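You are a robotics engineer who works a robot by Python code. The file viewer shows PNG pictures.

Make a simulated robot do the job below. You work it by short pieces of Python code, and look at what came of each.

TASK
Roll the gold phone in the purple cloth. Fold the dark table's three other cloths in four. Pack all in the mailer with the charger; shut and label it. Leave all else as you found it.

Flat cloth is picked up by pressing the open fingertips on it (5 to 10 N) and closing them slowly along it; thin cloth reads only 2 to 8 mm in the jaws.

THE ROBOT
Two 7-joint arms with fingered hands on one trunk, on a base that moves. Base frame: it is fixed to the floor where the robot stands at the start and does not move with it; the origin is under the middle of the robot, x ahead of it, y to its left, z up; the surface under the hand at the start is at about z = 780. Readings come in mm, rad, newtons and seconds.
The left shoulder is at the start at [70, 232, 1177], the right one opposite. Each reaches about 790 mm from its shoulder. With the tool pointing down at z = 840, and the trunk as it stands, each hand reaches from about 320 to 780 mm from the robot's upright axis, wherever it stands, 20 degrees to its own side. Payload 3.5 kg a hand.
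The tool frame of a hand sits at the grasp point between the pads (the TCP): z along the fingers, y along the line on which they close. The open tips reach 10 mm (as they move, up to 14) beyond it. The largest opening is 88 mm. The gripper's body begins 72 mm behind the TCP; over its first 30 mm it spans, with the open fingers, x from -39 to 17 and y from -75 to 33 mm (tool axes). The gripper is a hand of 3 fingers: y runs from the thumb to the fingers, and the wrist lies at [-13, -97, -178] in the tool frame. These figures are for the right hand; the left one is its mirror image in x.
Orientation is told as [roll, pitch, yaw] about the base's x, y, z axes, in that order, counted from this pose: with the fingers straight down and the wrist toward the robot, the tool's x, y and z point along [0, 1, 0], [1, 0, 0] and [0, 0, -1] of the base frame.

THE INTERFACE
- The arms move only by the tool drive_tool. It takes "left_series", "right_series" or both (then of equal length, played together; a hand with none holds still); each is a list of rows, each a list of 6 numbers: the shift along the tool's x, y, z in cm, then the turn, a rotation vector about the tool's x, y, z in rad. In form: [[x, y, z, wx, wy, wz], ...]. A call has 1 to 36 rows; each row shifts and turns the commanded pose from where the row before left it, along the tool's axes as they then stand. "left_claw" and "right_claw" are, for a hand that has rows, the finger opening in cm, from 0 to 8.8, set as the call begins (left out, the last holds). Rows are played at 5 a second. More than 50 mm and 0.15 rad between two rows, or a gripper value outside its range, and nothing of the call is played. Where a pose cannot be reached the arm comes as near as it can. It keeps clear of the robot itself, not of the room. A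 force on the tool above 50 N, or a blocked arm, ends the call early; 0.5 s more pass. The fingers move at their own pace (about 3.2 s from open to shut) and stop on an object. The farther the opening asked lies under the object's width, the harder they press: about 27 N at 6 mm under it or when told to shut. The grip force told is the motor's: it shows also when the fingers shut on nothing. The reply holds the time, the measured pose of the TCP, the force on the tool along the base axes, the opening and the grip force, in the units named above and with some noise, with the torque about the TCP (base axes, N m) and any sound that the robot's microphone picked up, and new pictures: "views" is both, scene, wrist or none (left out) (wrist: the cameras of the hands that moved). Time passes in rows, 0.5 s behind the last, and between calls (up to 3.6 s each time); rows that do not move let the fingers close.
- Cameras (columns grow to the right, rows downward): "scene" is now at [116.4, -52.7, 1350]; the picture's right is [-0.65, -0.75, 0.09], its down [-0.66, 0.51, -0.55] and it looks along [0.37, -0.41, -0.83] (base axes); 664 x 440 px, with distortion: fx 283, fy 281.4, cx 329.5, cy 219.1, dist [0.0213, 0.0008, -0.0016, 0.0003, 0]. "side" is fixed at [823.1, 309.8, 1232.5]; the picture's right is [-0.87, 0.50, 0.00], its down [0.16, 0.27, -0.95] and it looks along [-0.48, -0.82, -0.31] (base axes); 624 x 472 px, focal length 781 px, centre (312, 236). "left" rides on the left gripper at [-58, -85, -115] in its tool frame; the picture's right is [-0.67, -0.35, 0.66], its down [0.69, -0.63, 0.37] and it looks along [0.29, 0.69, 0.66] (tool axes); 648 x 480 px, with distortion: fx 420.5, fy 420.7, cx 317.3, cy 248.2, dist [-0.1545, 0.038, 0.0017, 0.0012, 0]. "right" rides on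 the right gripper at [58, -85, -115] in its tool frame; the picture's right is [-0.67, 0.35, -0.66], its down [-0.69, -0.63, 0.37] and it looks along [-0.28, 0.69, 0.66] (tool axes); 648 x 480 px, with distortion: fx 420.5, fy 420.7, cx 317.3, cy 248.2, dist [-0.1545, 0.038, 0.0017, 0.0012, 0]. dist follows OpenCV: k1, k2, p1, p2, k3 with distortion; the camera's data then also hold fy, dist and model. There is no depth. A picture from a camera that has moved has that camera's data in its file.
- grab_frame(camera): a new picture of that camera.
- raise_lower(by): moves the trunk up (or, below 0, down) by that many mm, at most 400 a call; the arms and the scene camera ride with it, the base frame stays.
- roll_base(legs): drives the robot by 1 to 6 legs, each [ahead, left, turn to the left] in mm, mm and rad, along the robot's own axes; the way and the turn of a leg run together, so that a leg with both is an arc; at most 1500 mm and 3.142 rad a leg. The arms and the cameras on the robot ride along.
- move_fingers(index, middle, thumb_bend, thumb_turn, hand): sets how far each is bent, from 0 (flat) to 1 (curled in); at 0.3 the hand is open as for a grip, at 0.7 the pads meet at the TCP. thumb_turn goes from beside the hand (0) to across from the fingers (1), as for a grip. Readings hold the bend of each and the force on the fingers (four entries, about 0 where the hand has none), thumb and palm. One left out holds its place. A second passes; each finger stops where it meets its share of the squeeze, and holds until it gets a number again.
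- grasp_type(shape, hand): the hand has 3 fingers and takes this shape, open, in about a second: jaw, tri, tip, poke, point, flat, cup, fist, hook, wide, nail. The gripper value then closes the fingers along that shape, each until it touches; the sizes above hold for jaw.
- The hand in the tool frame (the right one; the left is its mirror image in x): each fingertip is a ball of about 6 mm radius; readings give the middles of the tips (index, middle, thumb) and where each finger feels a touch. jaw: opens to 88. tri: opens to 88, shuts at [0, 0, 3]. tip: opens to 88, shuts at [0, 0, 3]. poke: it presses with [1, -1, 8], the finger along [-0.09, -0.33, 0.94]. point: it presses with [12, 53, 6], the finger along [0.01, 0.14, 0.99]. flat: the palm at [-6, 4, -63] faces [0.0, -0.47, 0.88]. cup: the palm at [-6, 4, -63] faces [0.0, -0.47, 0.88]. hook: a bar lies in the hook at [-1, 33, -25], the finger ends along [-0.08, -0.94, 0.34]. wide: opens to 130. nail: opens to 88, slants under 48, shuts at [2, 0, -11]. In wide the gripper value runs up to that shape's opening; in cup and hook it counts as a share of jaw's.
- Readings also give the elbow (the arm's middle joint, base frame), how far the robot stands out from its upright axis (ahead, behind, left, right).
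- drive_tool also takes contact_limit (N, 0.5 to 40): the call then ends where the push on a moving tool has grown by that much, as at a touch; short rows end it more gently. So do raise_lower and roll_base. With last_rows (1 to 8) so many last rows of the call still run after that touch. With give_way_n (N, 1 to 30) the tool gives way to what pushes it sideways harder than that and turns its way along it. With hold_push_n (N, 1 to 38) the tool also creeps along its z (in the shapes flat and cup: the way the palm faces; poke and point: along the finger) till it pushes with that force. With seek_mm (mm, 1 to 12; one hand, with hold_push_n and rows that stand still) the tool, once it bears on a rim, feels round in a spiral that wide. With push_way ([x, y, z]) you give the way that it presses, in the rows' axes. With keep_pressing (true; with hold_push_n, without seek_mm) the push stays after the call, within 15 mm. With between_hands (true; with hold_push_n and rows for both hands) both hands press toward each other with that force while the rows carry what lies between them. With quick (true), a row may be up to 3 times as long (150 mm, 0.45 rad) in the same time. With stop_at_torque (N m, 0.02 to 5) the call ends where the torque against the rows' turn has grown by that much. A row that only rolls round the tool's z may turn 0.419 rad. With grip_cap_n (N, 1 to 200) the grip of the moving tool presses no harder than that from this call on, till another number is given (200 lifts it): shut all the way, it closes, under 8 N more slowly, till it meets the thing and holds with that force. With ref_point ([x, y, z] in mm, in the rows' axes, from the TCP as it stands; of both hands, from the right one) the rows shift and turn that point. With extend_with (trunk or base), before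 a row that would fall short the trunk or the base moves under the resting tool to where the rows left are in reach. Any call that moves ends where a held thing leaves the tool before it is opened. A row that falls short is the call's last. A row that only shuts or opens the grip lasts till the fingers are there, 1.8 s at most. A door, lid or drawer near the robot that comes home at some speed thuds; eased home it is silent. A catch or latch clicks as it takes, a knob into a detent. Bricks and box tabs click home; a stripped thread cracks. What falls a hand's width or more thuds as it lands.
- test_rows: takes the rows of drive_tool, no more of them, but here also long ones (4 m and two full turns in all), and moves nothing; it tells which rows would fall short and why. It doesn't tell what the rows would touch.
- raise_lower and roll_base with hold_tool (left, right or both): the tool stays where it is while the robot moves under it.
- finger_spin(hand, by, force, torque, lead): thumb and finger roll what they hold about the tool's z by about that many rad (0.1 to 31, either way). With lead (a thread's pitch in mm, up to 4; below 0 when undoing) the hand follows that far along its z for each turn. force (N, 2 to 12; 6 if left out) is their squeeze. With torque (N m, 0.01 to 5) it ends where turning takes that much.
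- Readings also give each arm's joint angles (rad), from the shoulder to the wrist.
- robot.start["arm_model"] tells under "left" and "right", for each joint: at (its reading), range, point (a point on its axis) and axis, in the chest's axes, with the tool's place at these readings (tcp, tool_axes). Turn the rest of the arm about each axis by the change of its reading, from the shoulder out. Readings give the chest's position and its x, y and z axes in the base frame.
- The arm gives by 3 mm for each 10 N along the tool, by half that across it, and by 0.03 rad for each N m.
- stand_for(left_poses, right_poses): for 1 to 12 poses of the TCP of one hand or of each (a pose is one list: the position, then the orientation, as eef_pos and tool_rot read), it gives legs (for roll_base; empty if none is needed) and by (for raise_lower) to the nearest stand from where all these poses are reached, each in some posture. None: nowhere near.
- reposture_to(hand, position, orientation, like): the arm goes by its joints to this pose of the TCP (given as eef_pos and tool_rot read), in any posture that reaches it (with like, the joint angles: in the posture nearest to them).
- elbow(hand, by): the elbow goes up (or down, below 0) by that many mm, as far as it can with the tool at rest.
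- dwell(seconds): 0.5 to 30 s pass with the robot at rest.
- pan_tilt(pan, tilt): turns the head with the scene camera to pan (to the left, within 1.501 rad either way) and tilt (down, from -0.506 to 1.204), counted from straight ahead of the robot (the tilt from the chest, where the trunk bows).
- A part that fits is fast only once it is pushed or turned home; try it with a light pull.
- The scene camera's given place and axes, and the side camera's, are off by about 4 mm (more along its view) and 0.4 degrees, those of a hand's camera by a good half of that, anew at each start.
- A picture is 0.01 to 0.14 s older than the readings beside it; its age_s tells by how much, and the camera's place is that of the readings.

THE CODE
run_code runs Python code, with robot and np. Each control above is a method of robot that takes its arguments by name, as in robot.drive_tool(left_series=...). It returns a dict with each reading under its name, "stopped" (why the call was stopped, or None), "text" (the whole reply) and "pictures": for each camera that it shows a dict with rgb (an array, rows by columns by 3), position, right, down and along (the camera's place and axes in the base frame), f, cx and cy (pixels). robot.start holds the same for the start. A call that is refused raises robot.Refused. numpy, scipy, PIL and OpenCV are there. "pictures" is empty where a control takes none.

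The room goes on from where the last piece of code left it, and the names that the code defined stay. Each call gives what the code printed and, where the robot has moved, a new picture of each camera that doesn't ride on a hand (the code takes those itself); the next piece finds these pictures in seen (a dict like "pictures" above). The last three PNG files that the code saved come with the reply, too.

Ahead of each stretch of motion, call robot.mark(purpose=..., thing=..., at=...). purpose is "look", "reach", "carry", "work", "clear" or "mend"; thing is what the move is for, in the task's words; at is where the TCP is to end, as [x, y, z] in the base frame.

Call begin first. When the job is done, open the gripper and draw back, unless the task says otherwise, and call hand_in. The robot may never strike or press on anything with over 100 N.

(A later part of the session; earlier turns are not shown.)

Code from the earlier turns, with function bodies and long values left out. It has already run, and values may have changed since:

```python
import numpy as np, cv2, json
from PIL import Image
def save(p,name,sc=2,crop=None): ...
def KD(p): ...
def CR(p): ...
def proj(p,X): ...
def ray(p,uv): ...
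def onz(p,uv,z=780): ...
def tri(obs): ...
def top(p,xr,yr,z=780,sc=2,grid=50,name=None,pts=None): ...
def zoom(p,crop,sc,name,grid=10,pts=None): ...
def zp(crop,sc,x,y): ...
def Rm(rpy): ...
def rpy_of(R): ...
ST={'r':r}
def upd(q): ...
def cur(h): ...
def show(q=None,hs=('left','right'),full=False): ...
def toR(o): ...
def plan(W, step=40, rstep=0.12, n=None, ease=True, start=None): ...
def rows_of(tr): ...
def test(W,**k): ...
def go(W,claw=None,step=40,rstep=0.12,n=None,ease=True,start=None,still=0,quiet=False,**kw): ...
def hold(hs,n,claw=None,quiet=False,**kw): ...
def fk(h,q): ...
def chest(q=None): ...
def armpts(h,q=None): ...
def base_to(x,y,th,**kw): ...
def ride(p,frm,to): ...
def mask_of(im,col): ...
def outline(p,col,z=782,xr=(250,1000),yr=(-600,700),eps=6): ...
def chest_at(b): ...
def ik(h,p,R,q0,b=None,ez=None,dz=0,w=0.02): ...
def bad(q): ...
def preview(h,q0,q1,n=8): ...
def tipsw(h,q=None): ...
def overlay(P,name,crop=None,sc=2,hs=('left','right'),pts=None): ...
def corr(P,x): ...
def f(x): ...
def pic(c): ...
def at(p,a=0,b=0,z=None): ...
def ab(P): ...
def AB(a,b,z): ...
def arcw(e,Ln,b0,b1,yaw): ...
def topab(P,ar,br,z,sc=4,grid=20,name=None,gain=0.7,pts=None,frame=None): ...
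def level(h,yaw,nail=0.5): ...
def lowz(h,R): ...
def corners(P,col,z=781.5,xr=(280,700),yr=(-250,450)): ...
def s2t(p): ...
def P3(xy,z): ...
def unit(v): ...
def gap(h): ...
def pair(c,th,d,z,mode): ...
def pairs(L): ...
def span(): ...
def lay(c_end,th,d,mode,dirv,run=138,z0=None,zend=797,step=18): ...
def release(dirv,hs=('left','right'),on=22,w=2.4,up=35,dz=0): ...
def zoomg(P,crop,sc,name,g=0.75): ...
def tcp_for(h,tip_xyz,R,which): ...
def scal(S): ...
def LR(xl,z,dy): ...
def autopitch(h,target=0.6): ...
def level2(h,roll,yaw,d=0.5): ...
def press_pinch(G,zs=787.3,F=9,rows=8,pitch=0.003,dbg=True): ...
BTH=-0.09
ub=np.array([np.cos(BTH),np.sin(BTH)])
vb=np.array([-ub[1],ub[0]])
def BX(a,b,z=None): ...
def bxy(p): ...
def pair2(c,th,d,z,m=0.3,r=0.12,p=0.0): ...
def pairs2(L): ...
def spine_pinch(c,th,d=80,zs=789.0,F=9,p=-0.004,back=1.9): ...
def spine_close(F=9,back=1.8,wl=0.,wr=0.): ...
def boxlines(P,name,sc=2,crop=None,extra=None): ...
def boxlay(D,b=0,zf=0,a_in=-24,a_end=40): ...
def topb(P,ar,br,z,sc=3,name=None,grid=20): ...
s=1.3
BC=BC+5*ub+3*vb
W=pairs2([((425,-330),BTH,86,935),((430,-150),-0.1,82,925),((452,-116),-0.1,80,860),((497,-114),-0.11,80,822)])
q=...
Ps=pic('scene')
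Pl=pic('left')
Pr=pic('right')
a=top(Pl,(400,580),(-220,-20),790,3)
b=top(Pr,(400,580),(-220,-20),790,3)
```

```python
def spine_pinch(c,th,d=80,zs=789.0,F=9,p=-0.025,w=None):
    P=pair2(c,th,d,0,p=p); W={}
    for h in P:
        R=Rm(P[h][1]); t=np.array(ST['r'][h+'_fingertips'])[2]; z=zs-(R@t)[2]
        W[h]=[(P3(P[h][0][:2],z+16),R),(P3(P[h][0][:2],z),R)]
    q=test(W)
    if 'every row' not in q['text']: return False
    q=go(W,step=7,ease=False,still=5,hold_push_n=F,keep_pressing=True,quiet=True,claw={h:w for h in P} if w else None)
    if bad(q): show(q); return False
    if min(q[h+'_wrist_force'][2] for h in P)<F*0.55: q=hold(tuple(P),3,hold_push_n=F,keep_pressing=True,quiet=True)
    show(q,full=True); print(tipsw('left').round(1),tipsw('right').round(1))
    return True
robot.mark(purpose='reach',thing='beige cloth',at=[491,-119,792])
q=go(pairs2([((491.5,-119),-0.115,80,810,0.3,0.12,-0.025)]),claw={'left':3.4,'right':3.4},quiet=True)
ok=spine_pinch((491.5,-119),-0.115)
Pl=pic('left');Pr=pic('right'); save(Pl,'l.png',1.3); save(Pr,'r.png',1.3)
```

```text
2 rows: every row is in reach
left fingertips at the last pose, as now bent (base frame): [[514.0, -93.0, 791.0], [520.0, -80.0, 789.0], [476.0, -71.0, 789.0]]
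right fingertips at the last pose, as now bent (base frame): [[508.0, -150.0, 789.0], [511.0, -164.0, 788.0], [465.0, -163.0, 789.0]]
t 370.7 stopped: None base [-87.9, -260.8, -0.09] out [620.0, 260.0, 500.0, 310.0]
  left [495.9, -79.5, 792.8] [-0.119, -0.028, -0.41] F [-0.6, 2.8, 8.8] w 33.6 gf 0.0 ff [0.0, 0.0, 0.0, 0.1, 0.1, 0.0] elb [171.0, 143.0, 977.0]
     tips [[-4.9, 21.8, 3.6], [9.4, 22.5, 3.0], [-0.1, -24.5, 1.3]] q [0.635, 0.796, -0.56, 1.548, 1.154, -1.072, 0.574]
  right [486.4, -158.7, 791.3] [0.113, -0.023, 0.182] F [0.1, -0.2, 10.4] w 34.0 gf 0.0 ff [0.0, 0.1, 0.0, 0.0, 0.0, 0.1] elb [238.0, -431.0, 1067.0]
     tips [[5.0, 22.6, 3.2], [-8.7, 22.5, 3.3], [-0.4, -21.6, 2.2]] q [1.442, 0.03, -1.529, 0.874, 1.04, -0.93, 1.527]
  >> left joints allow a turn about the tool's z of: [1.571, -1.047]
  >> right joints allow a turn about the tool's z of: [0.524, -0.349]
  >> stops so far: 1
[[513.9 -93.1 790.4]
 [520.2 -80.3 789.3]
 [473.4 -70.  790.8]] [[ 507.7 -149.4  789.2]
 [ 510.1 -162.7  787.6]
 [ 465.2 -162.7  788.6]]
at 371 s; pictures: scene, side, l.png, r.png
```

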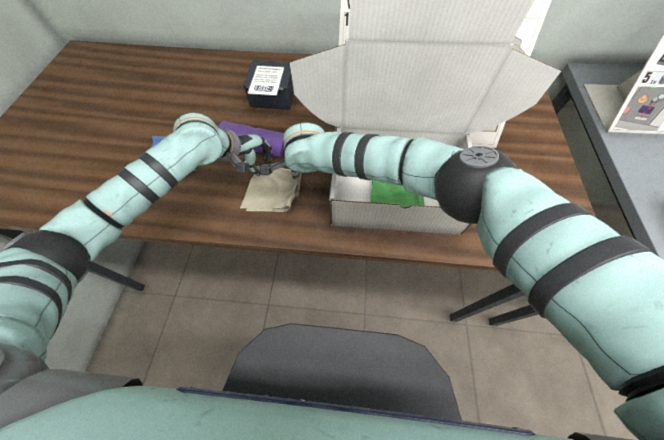

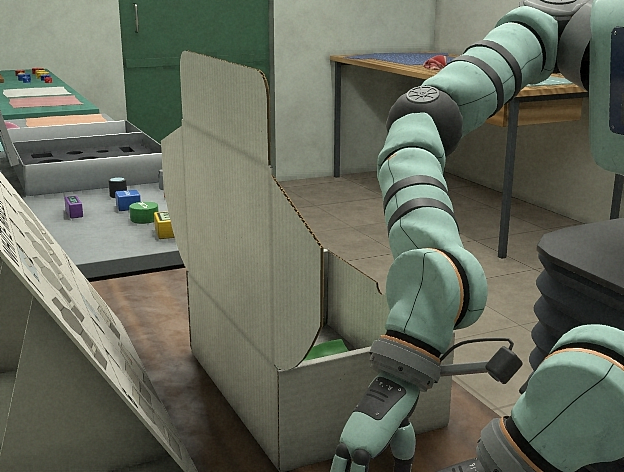

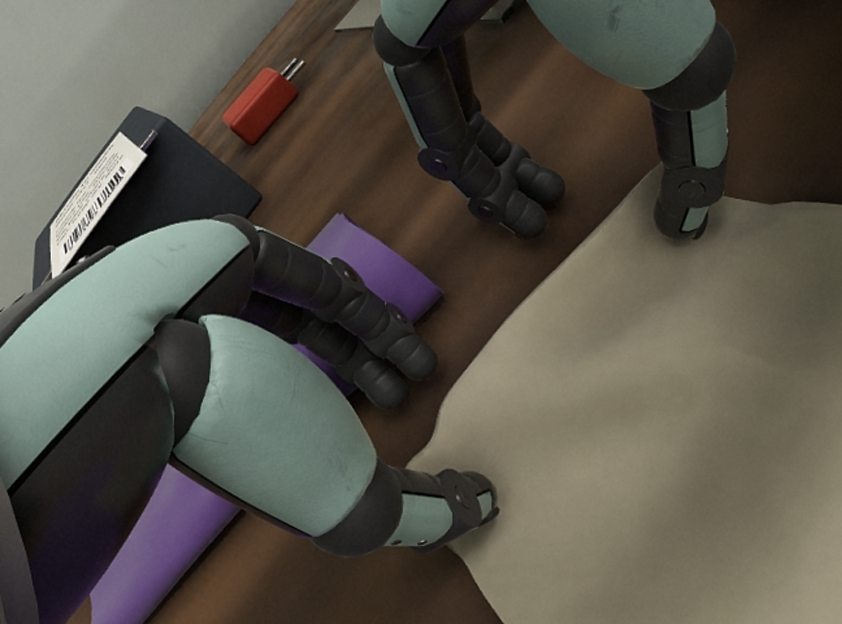

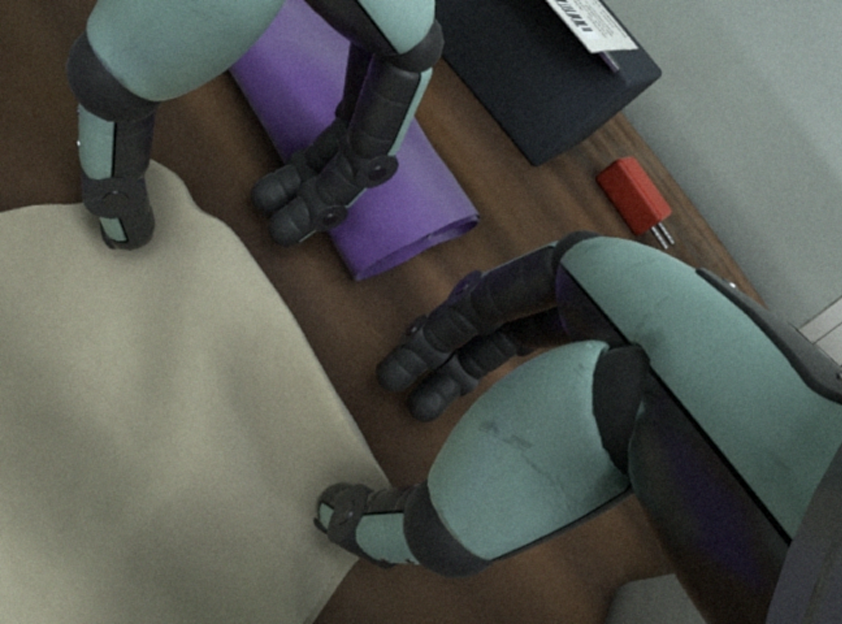

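```python
Pl_ch,Pr_ch=Pl,Pr
ok=spine_close(back=1.5)
if ok:
    robot.mark(purpose='carry',thing='beige cloth',at=[415,-115,920])
    D=span()
    W=pairs2([((472,-117),-0.112,D,812),((436,-114),-0.1,D+1,880),((415,-114),-0.09,D+1,920)]); q=test(W)
    if 'every row' in q['text']: q=go(W,step=16)
print(gap('left'),gap('right'),span())
Ps=pic('scene');Pl=pic('left');Pr=pic('right'); save(Pl,'l.png',1.3); save(Pr,'r.png',1.3)
```

```text
t 373.2 stopped: None base [-87.9, -260.8, -0.09] out [590.0, 260.0, 510.0, 310.0]
  left [482.6, -74.6, 793.3] [-0.119, -0.033, -0.412] F [0.5, 0.1, 8.7] w 0.0 gf 26.6 ff [0.0, 0.0, 0.0, 0.1, 0.0, 0.1] elb [160.0, 153.0, 976.0]
     tips [[-5.8, 6.7, 4.3], [8.6, 2.7, 2.8], [-1.5, -5.2, 4.4]] q [0.592, 0.824, -0.55, 1.613, 1.141, -1.068, 0.597]
  right [471.8, -161.0, 791.9] [0.113, -0.028, 0.183] F [3.0, 1.4, 9.7] w 0.0 gf 27.1 ff [0.0, 0.0, 0.0, 0.0, 0.0, 0.0] elb [241.0, -446.0, 1067.0]
     tips [[4.0, 5.1, 3.7], [-9.2, 5.0, 3.5], [0.8, -7.6, 3.1]] q [1.431, 0.077, -1.534, 0.998, 0.991, -0.988, 1.627]
  >> left joints allow a turn about the tool's z of: [1.745, -1.396]
  >> right joints allow a turn about the tool's z of: [0.698, -0.524]
  >> stops so far: 1
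gaps {'left': 9.9, 'right': 12.6} span 87.07238368162434
5 rows: every row is in reach
left fingertips at the last pose, as now bent (base frame): [[422.0, -78.0, 913.0], [423.0, -61.0, 914.0], [412.0, -69.0, 914.0]]
right fingertips at the last pose, as now bent (base frame): [[415.0, -152.0, 914.0], [418.0, -166.0, 912.0], [404.0, -159.0, 914.0]]
t 375.9 stopped: None base [-87.9, -260.8, -0.09] out [530.0, 260.0, 560.0, 300.0]
  left [419.0, -70.1, 916.9] [-0.117, 0.0, -0.4] F [0.0, -3.3, 1.6] w 0.0 gf 26.9 ff [0.1, 0.1, 0.0, 0.1, 0.0, 0.0] elb [151.0, 208.0, 1045.0]
  right [411.1, -158.1, 917.4] [0.12, 0.003, 0.206] F [-1.0, 4.4, -0.9] w 0.0 gf 27.0 ff [0.1, 0.0, 0.0, 0.1, 0.0, 0.0] elb [263.0, -490.1, 1140.0]
  >> left joints allow a turn about the tool's z of: [2.094, -1.222]
  >> right joints allow a turn about the tool's z of: [1.222, -1.92]
  >> stops so far: 1
8.9 11.7 88.3538906896578
at 377 s; pictures: scene, side, l.png, r.png
```

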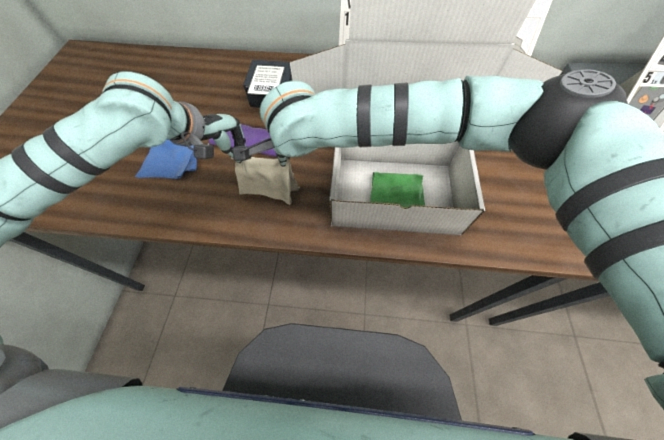

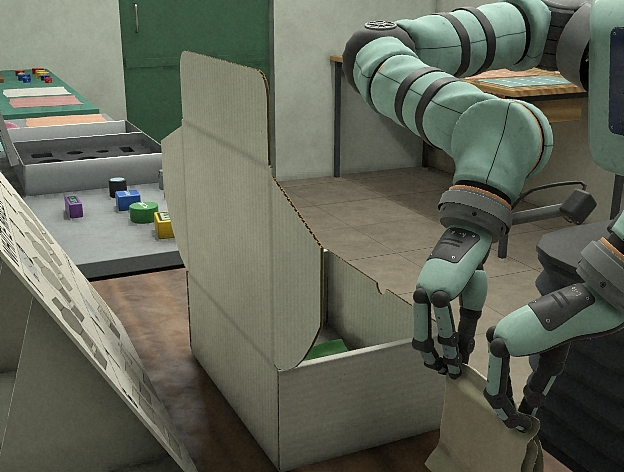

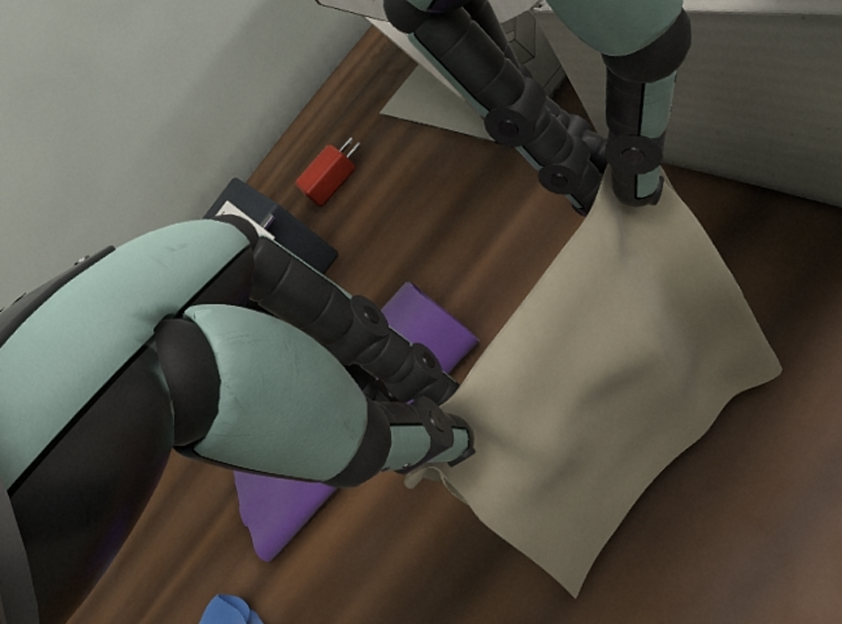

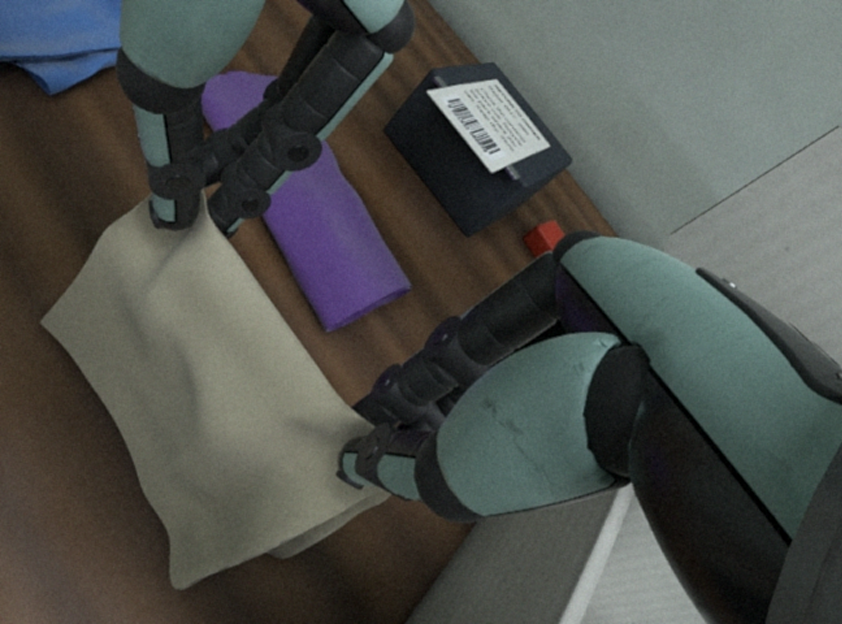

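```python
s=1.3
print('BR',tri([(Pl,(781/s,373/s)),(Pr,(175/s,588/s))])); print('BL',tri([(Pl,(576/s,597/s)),(Pr,(42/s,322/s))]))
robot.mark(purpose='carry',thing='beige cloth',at=list(BX(-24,0,985)))
D=87.5
W=pairs2([((415,-135),-0.09,D,1000),((410,-215),-0.09,D,1032),(BX(-22,40),BTH,D,1030),(BX(-26,0),BTH,D,985)]); q=test(W)
if 'every row' in q['text']: q=go(W,step=26)
print(gap('left'),gap('right'),span())
Ps=pic('scene');Pl=pic('left');Pr=pic('right'); save(Pl,'l.png',1.3); save(Pr,'r.png',1.3); Pd=pic('side'); zoom(Pd,(260,150,470,400),4,'d.png')
```

```text
BR (array([ 370.7, -158.9,  805.6]), [1.5, 1.5])
BL (array([398.2, -39.5, 804.3]), [0.8, 0.8])
12 rows: every row is in reach
left fingertips at the last pose, as now bent (base frame): [[399.0, -366.0, 982.0], [400.0, -349.0, 982.0], [391.0, -358.0, 982.0]]
right fingertips at the last pose, as now bent (base frame): [[391.0, -440.0, 980.0], [393.0, -454.0, 979.0], [380.0, -446.0, 981.0]]
t 380.7 stopped: None base [-87.9, -260.8, -0.09] out [530.0, 260.0, 340.0, 530.0]
  left [396.4, -359.3, 985.1] [-0.12, 0.002, -0.38] F [-1.2, -4.9, 2.1] w 0.0 gf 27.0 ff [0.1, 0.0, 0.0, 0.0, 0.0, 0.0] elb [295.0, -14.0, 1087.0]
  right [387.0, -447.0, 983.9] [0.124, 0.0, 0.215] F [-1.1, 3.7, 1.7] w 0.0 gf 26.6 ff [0.0, 0.0, 0.1, 0.0, 0.0, 0.0] elb [142.0, -742.0, 1185.0]
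  >> left joints allow a turn about the tool's z of: [2.618, -1.396]
  >> right joints allow a turn about the tool's z of: [1.396, -2.094]
  >> stops so far: 1
8.9 11.7 88.20232423241464
at 383 s; pictures: scene, side, l.png, r.png, d.png
```

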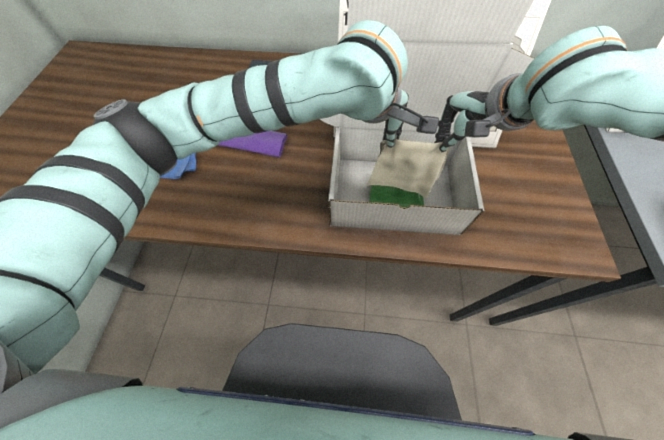

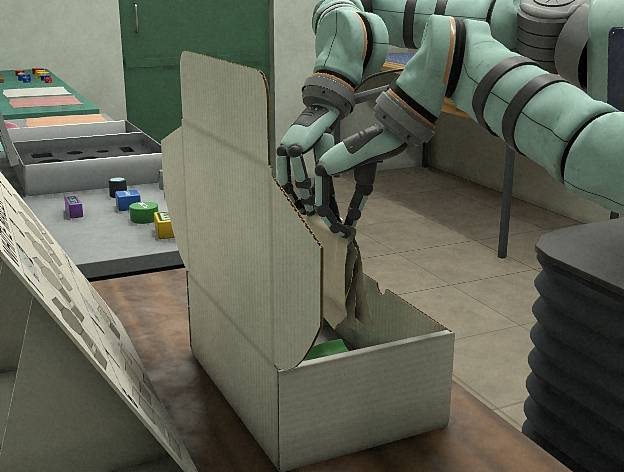

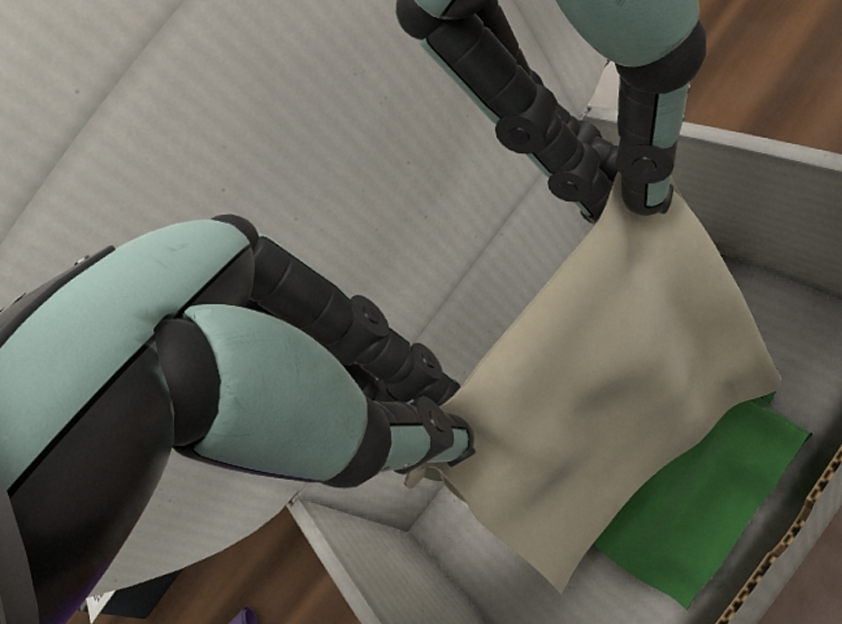

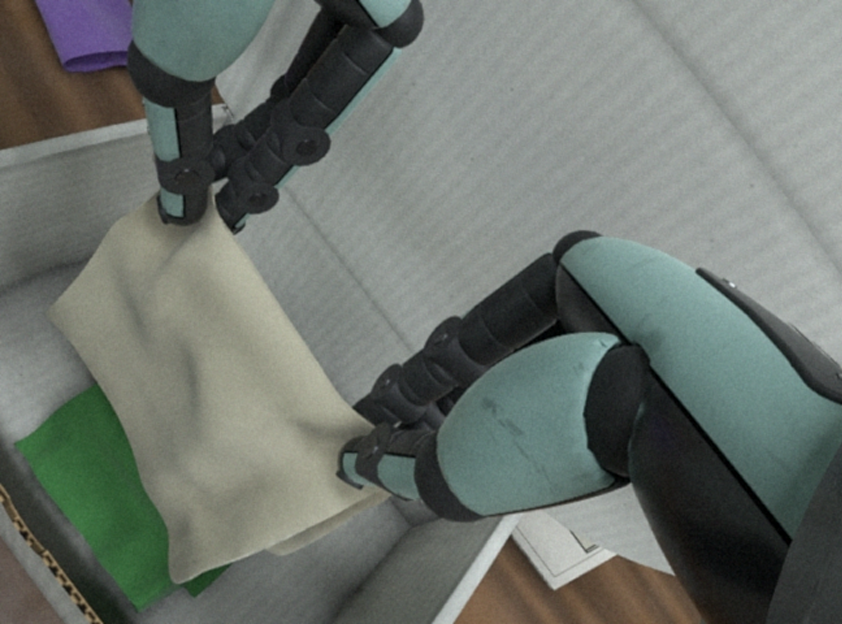

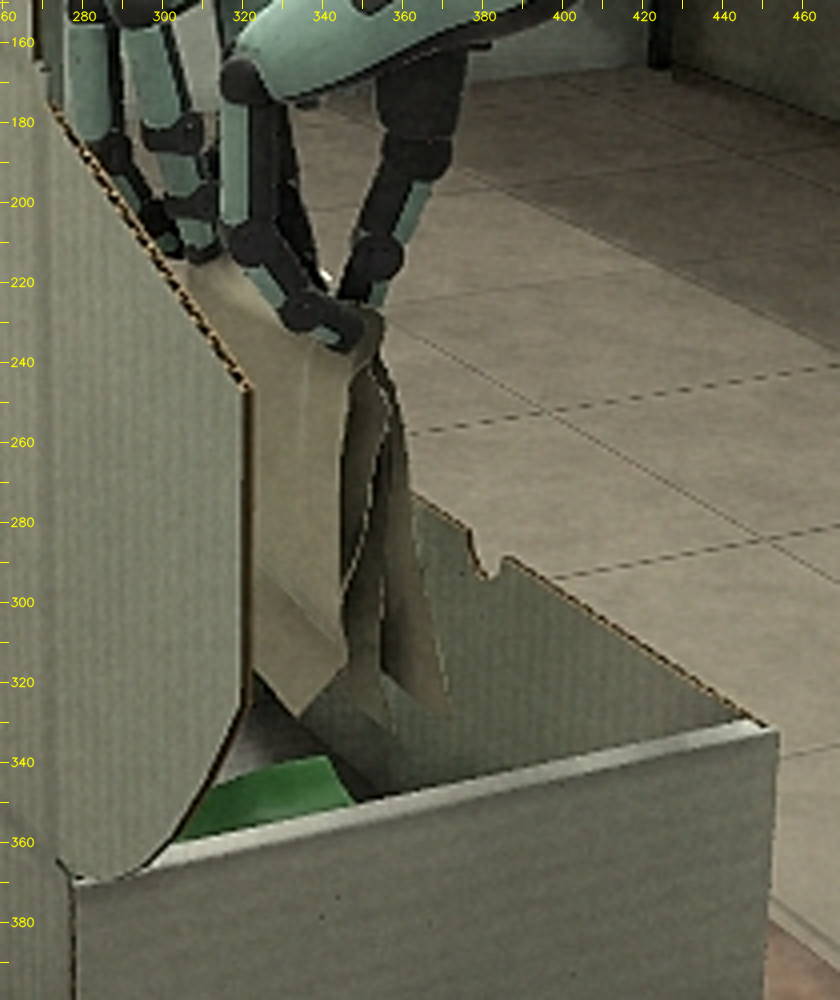

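```python
robot.mark(purpose='carry',thing='beige cloth',at=list(BX(40,-3,810)))
D=87; b=-3
L=[(BX(-45,b),BTH,D,945),(BX(-66,b),BTH,D,915),(BX(-60,b),BTH,D,901),(BX(-12,b),BTH,D,856),(BX(33,b),BTH,D,816),(BX(41,b),BTH,D,809)]
W=pairs2(L); q=test(W,step=16)
if 'every row' in q['text']:
    q=go(W,step=16); print(gap('left'),gap('right'),span(),bxy(cur('left')[0]),bxy(cur('right')[0]))
Ps=pic('scene');Pl=pic('left');Pr=pic('right'); save(Pl,'l.png',1.3); save(Pr,'r.png',1.3); save(Ps,'s.png',5,(310,80,510,250))
```

```text
18 rows: every row is in reach
left fingertips at the last pose, as now bent (base frame): [[463.0, -374.0, 805.0], [464.0, -358.0, 806.0], [455.0, -366.0, 806.0]]
right fingertips at the last pose, as now bent (base frame): [[458.0, -447.0, 806.0], [460.0, -461.0, 804.0], [447.0, -453.0, 806.0]]
t 386.9 stopped: None base [-87.9, -260.8, -0.09] out [600.0, 260.0, 320.0, 480.0]
  left [460.3, -367.6, 808.6] [-0.12, 0.003, -0.389] F [-0.8, 0.3, 1.6] w 0.0 gf 27.3 ff [0.0, 0.1, 0.1, 0.0, 0.0, 0.0] elb [265.0, -37.0, 1014.0]
  right [453.5, -454.4, 809.5] [0.12, 0.002, 0.209] F [-0.6, 3.4, 1.7] w 0.0 gf 26.7 ff [0.0, 0.0, 0.0, 0.0, 0.0, 0.0] elb [172.0, -700.0, 1082.0]
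  >> left joints allow a turn about the tool's z of: [1.396, -1.396]
  >> right joints allow a turn about the tool's z of: [1.396, -0.175]
  >> stops so far: 1
8.9 11.2 87.06595201340184 [40.6 40.2] [ 41.6 -46.9]
at 387 s; pictures: scene, side, l.png, r.png, s.png
```

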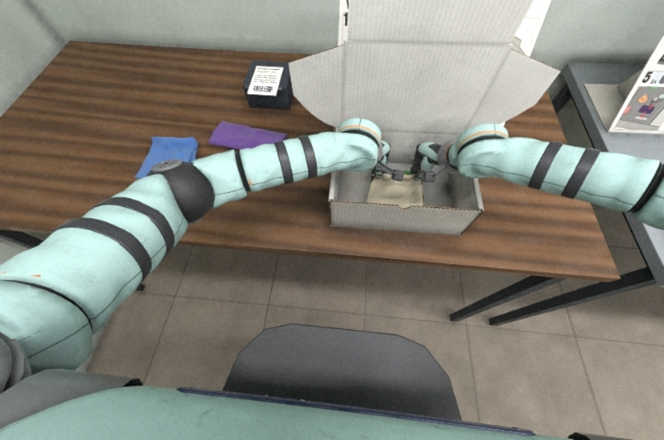

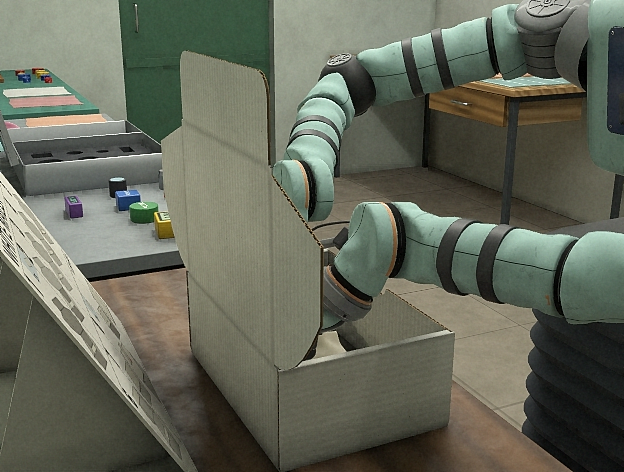

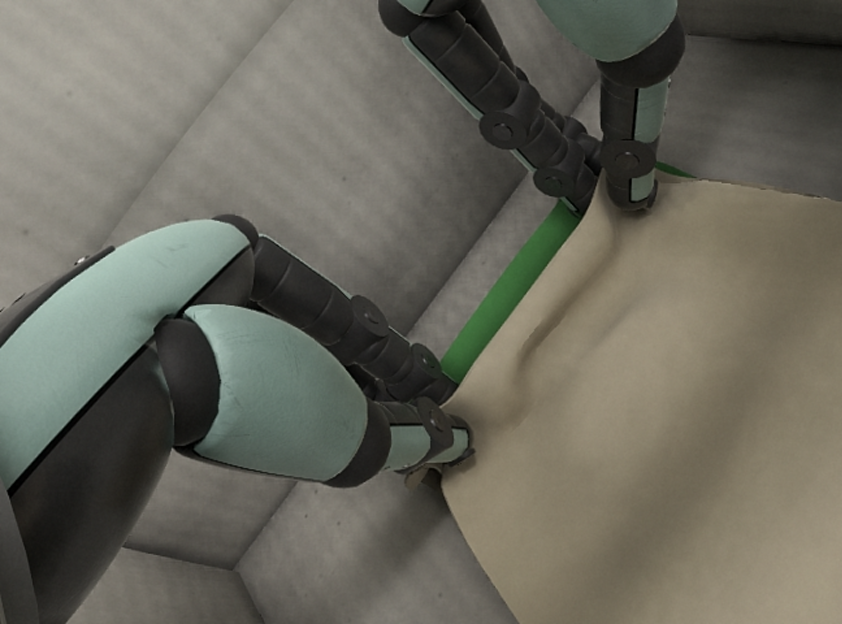

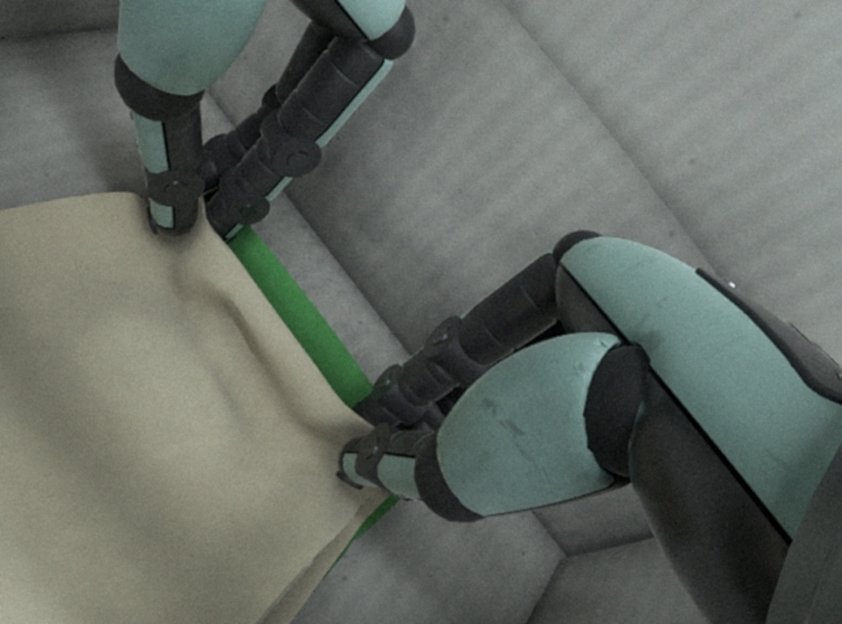

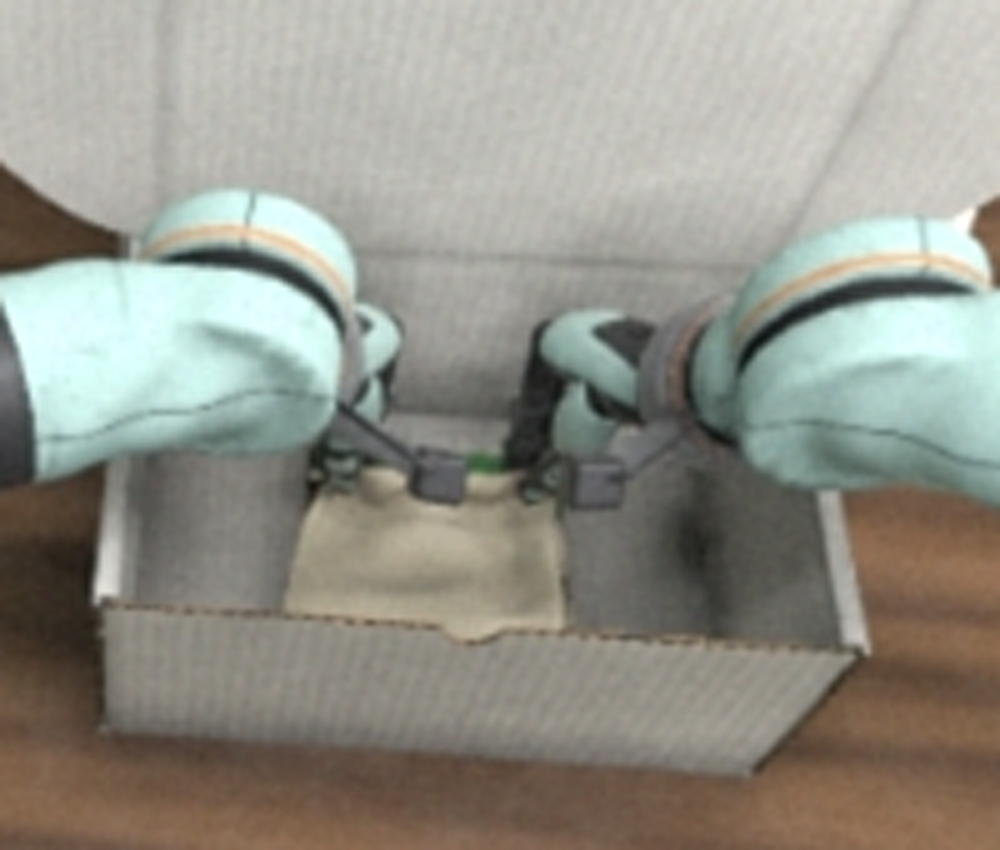

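```python
def box_release(D,b,z,a=49):
    q=go(pairs2([(BX(a,b),BTH,D,z,0.3,0.12,-0.16)]),n=5,ease=False,claw={'left':2.2,'right':2.2},quiet=True)
    W=pairs2([(BX(a-1,b),BTH,D,z+32,0.3,0.12,-0.16),(BX(-5,b+5),BTH,D-3,935,0.3,0.12,-0.03)]); q=test(W)
    if 'every row' in q['text']: q=go(W,step=30)
robot.mark(purpose='clear',thing='beige cloth',at=list(BX(-5,0,935)))
box_release(87,-3,811)
Ps=pic('scene');Pl=pic('left');Pr=pic('right'); save(Pl,'l.png',1.3); save(Pr,'r.png',1.3)
Image.fromarray(np.vstack([topb(Pl,(-100,110),(-150,150),795),topb(Pr,(-100,110),(-150,150),795)])).save('t.png')
```

```text
5 rows: every row is in reach
left fingertips at the last pose, as now bent (base frame): [[429.0, -371.0, 933.0], [434.0, -359.0, 932.0], [398.0, -353.0, 933.0]]
right fingertips at the last pose, as now bent (base frame): [[423.0, -436.0, 933.0], [426.0, -450.0, 932.0], [390.0, -448.0, 932.0]]
t 391.3 stopped: None base [-87.9, -260.8, -0.09] out [560.0, 260.0, 340.0, 520.0]
  left [414.8, -359.6, 935.4] [-0.115, -0.035, -0.393] F [0.0, -0.8, 0.3] w 23.2 gf 0.1 ff [0.0, 0.0, 0.0, 0.0, 0.0, 0.0] elb [284.0, -10.0, 1055.0]
  right [406.8, -444.4, 935.6] [0.124, -0.04, 0.211] F [-0.4, 0.2, -0.1] w 23.0 gf 0.1 ff [0.1, 0.1, 0.0, 0.0, 0.0, 0.1] elb [151.0, -735.0, 1153.0]
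  >> left joints allow a turn about the tool's z of: [2.443, -1.047]
  >> right joints allow a turn about the tool's z of: [1.222, -2.443]
  >> stops so far: 1
at 391 s; pictures: scene, side, l.png, r.png, t.png
```

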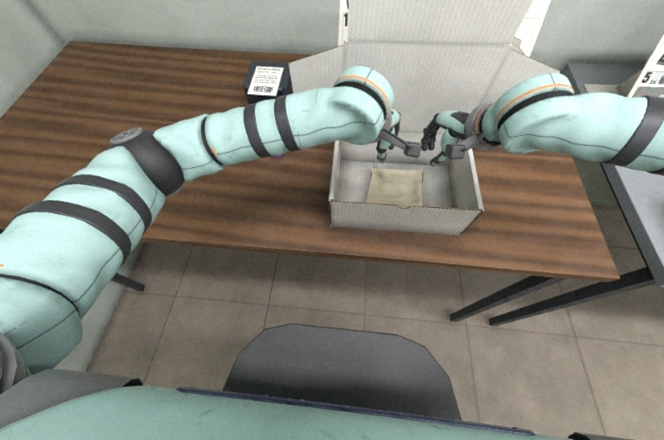

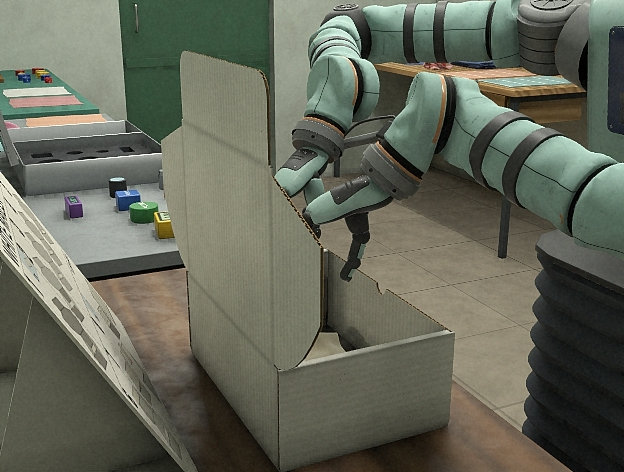

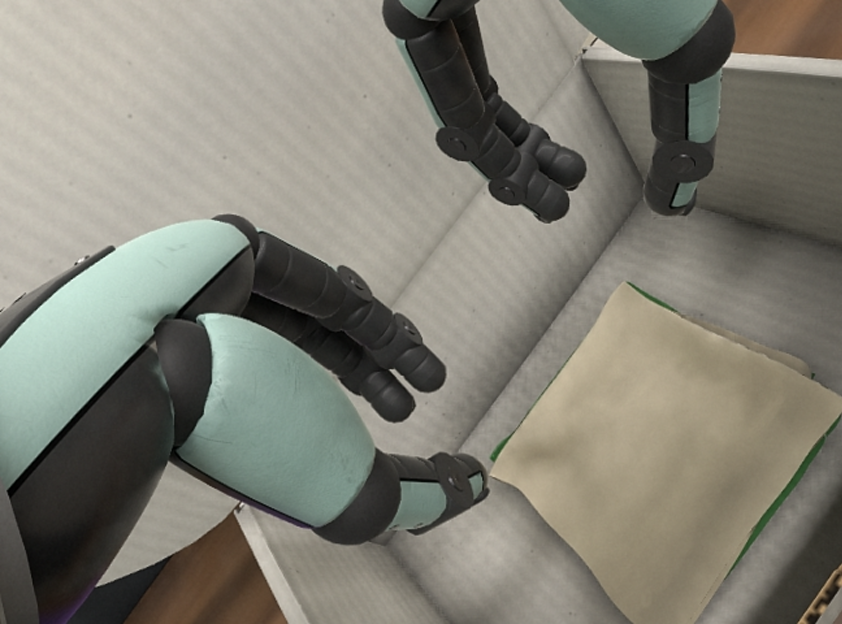

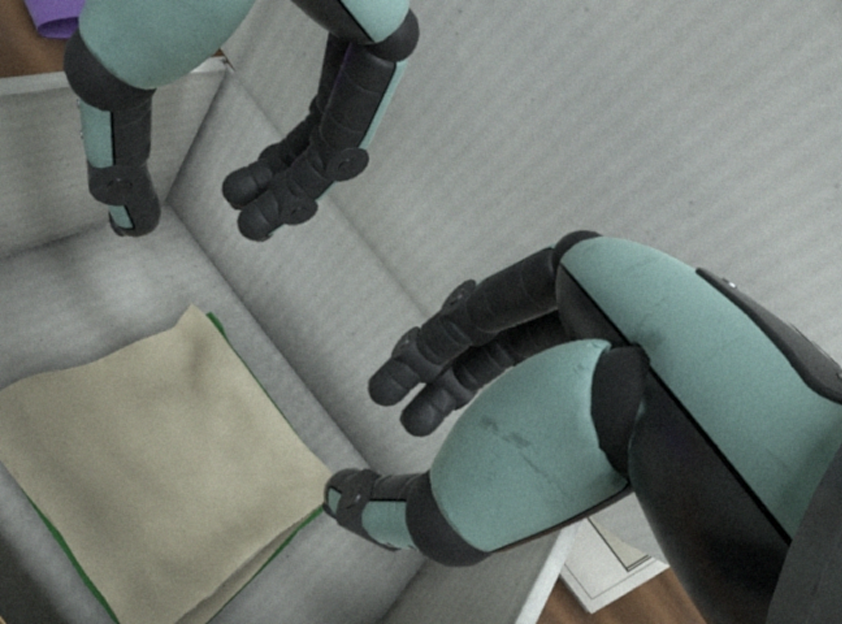

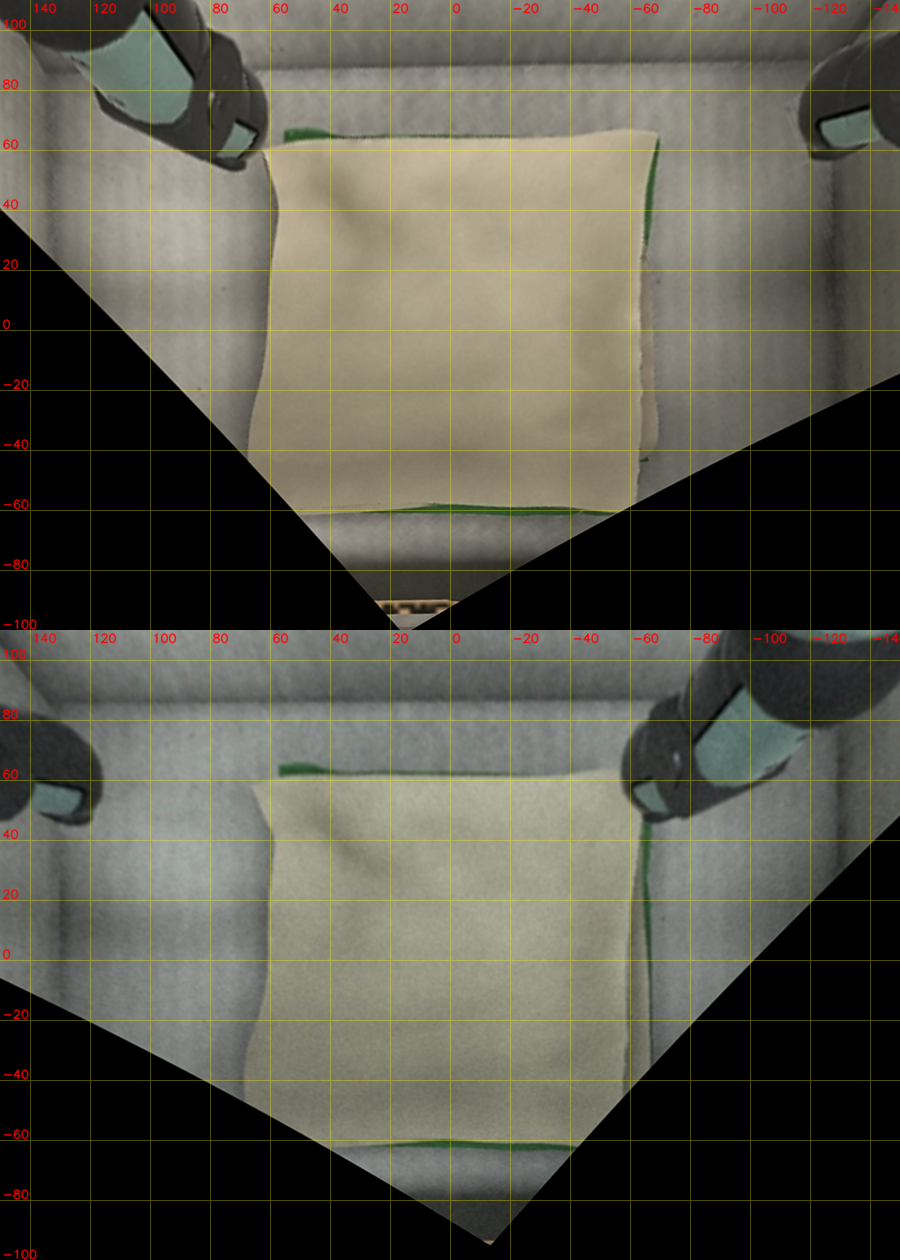

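```python
def avg(c,n=8):
    P=pic(c); Q=dict(P); Q['rgb']=np.mean([P['rgb']]+[pic(c)['rgb'] for i in range(n-1)],0).astype(np.uint8); return Q
Al=avg('left');Ar=avg('right');Ad=avg('side');As=avg('scene')
zoomg(Al,(460,200,648,400),5,'l.png'); zoomg(Ad,(295,315,375,370),12,'d.png'); zoomg(Ar,(0,330,280,480),4,'r.png')
```

```text
at 391 s; pictures: l.png, d.png, r.png
```

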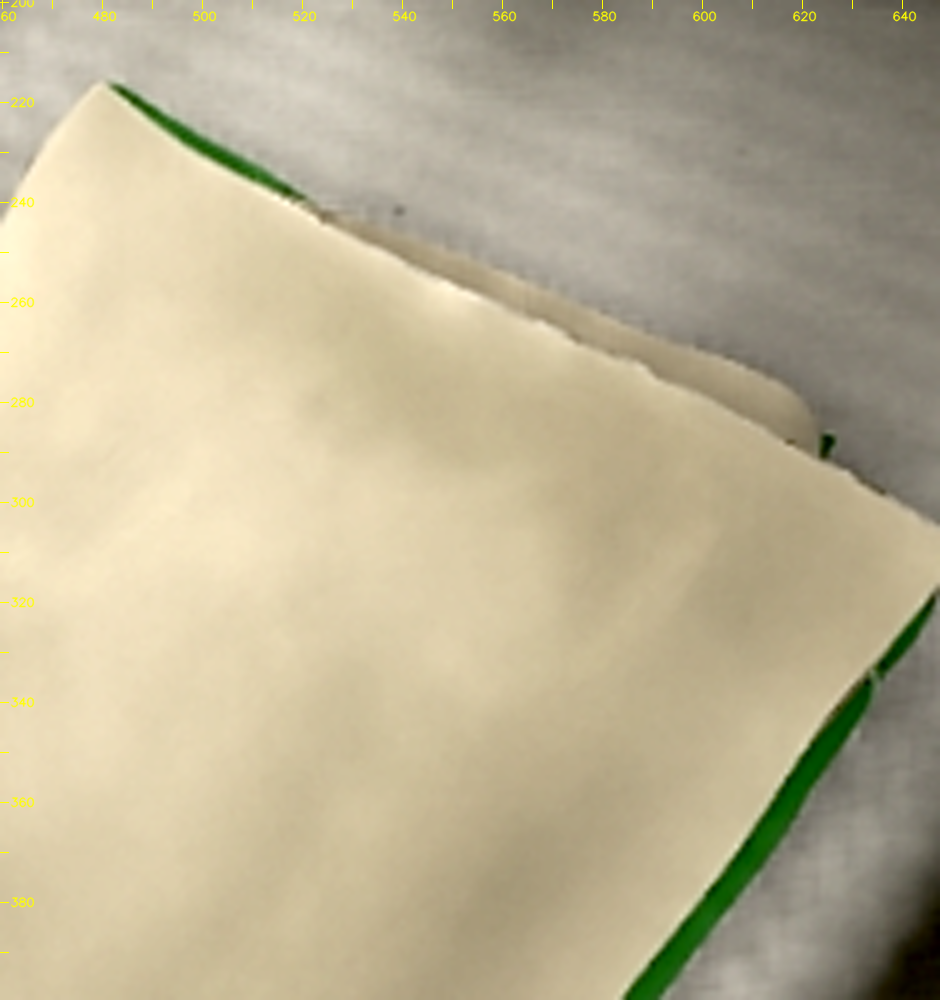

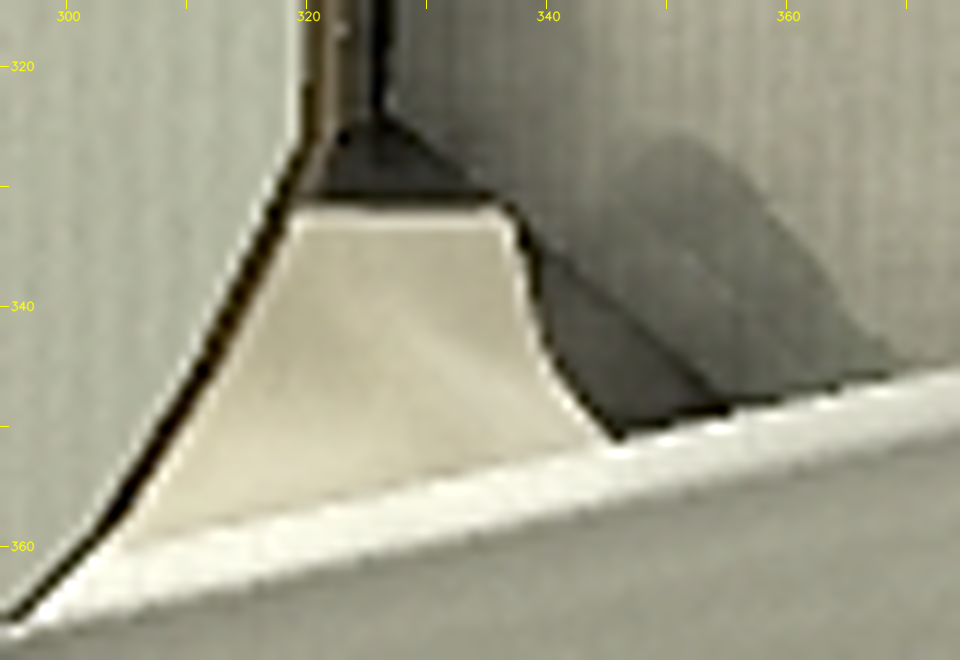

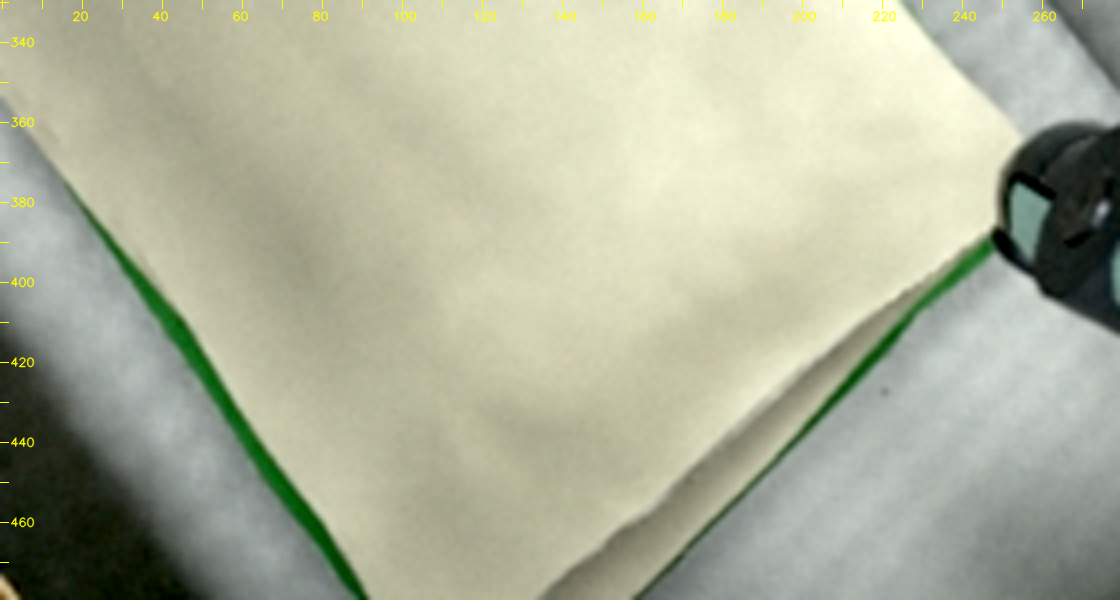

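```python
robot.mark(purpose='reach',thing='blue cloth',at=[592,163,792])
W=pairs2([((430,-200),-0.08,82,935),((440,-140),-0.07,80,925)]); q=test(W)
if 'every row' in q['text']:
    q=go(W,claw={'left':3.6,'right':3.6},step=40)
    if not bad(q):
        q=base_to(15,30,-0.09)
        W=pairs2([((580,160),-0.05,80,850),((592,163),-0.05,80,822,0.3,0.12,-0.025)]); q=test(W)
        if 'every row' in q['text']: q=go(W,step=30)
Ps=pic('scene');Pl=pic('left');Pr=pic('right')
a=top(Pl,(490,670),(60,260),790,3); b=top(Pr,(490,670),(60,260),790,3); Image.fromarray(np.hstack([a,b])).save('t.png'); save(Pl,'l.png',1.3); save(Pr,'r.png',1.3)
print(tipsw('left').round(),tipsw('right').round())
```

```text
9 rows: every row is in reach
left fingertips at the last pose, as now bent (base frame): [[456.0, -111.0, 922.0], [461.0, -98.0, 920.0], [426.0, -94.0, 923.0]]
right fingertips at the last pose, as now bent (base frame): [[452.0, -171.0, 921.0], [456.0, -185.0, 920.0], [420.0, -184.0, 921.0]]
t 394.2 stopped: None base [-87.9, -260.8, -0.09] out [570.0, 260.0, 550.0, 300.0]
  left [442.7, -100.5, 924.7] [-0.12, 0.009, -0.37] F [-0.5, 0.3, 1.2] w 36.0 gf 0.0 ff [0.0, 0.0, 0.0, 0.0, 0.1, 0.1] elb [190.0, 194.0, 1082.0]
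  right [437.4, -179.6, 924.0] [0.117, 0.007, 0.229] F [-1.4, 0.1, 0.3] w 35.8 gf 0.1 ff [0.0, 0.0, 0.0, 0.1, 0.0, 0.1] elb [261.0, -508.0, 1126.0]
  >> left joints allow a turn about the tool's z of: [2.094, -1.222]
  >> right joints allow a turn about the tool's z of: [1.222, -1.745]
  >> stops so far: 1
t 396.9 stopped: None base [17.4, 32.5, -0.089] out [570.0, 250.0, 550.0, 300.0]
  left [547.0, 190.1, 924.6] [-0.122, 0.009, -0.37] F [-0.5, -1.9, 0.9] w 36.0 gf 0.1 ff [0.0, 0.1, 0.0, 0.0, 0.0, 0.1] elb [294.0, 484.0, 1082.0]
  right [541.7, 110.6, 923.8] [0.115, 0.007, 0.229] F [-0.8, -0.2, 0.4] w 35.8 gf 0.1 ff [0.0, 0.1, 0.0, 0.1, 0.0, 0.0] elb [365.0, -218.0, 1125.0]
  >> stops so far: 1
4 rows: every row is in reach
left fingertips at the last pose, as now bent (base frame): [[615.0, 190.0, 821.0], [619.0, 203.0, 819.0], [570.0, 212.0, 820.0]]
right fingertips at the last pose, as now bent (base frame): [[612.0, 134.0, 820.0], [616.0, 120.0, 819.0], [567.0, 118.0, 819.0]]
t 398.2 stopped: None base [17.3, 32.4, -0.089] out [620.0, 250.0, 520.0, 310.0]
  left [594.0, 203.6, 821.5] [-0.113, -0.024, -0.351] F [-0.6, 0.4, 2.3] w 36.0 gf 0.1 ff [0.0, 0.0, 0.1, 0.0, 0.0, 0.0] elb [292.0, 457.0, 1025.0]
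  right [589.9, 122.7, 821.6] [0.12, -0.026, 0.253] F [-1.1, 0.6, 1.1] w 35.8 gf 0.1 ff [0.0, 0.0, 0.1, 0.1, 0.0, 0.1] elb [348.0, -172.0, 1066.0]
  >> left joints allow a turn about the tool's z of: [1.92, -1.222]
  >> right joints allow a turn about the tool's z of: [0.698, -0.524]
  >> stops so far: 1
[[615. 190. 820.]
 [620. 203. 818.]
 [570. 213. 820.]] [[612. 134. 820.]
 [615. 119. 818.]
 [566. 117. 818.]]
at 398 s; pictures: scene, side, t.png, l.png, r.png
```

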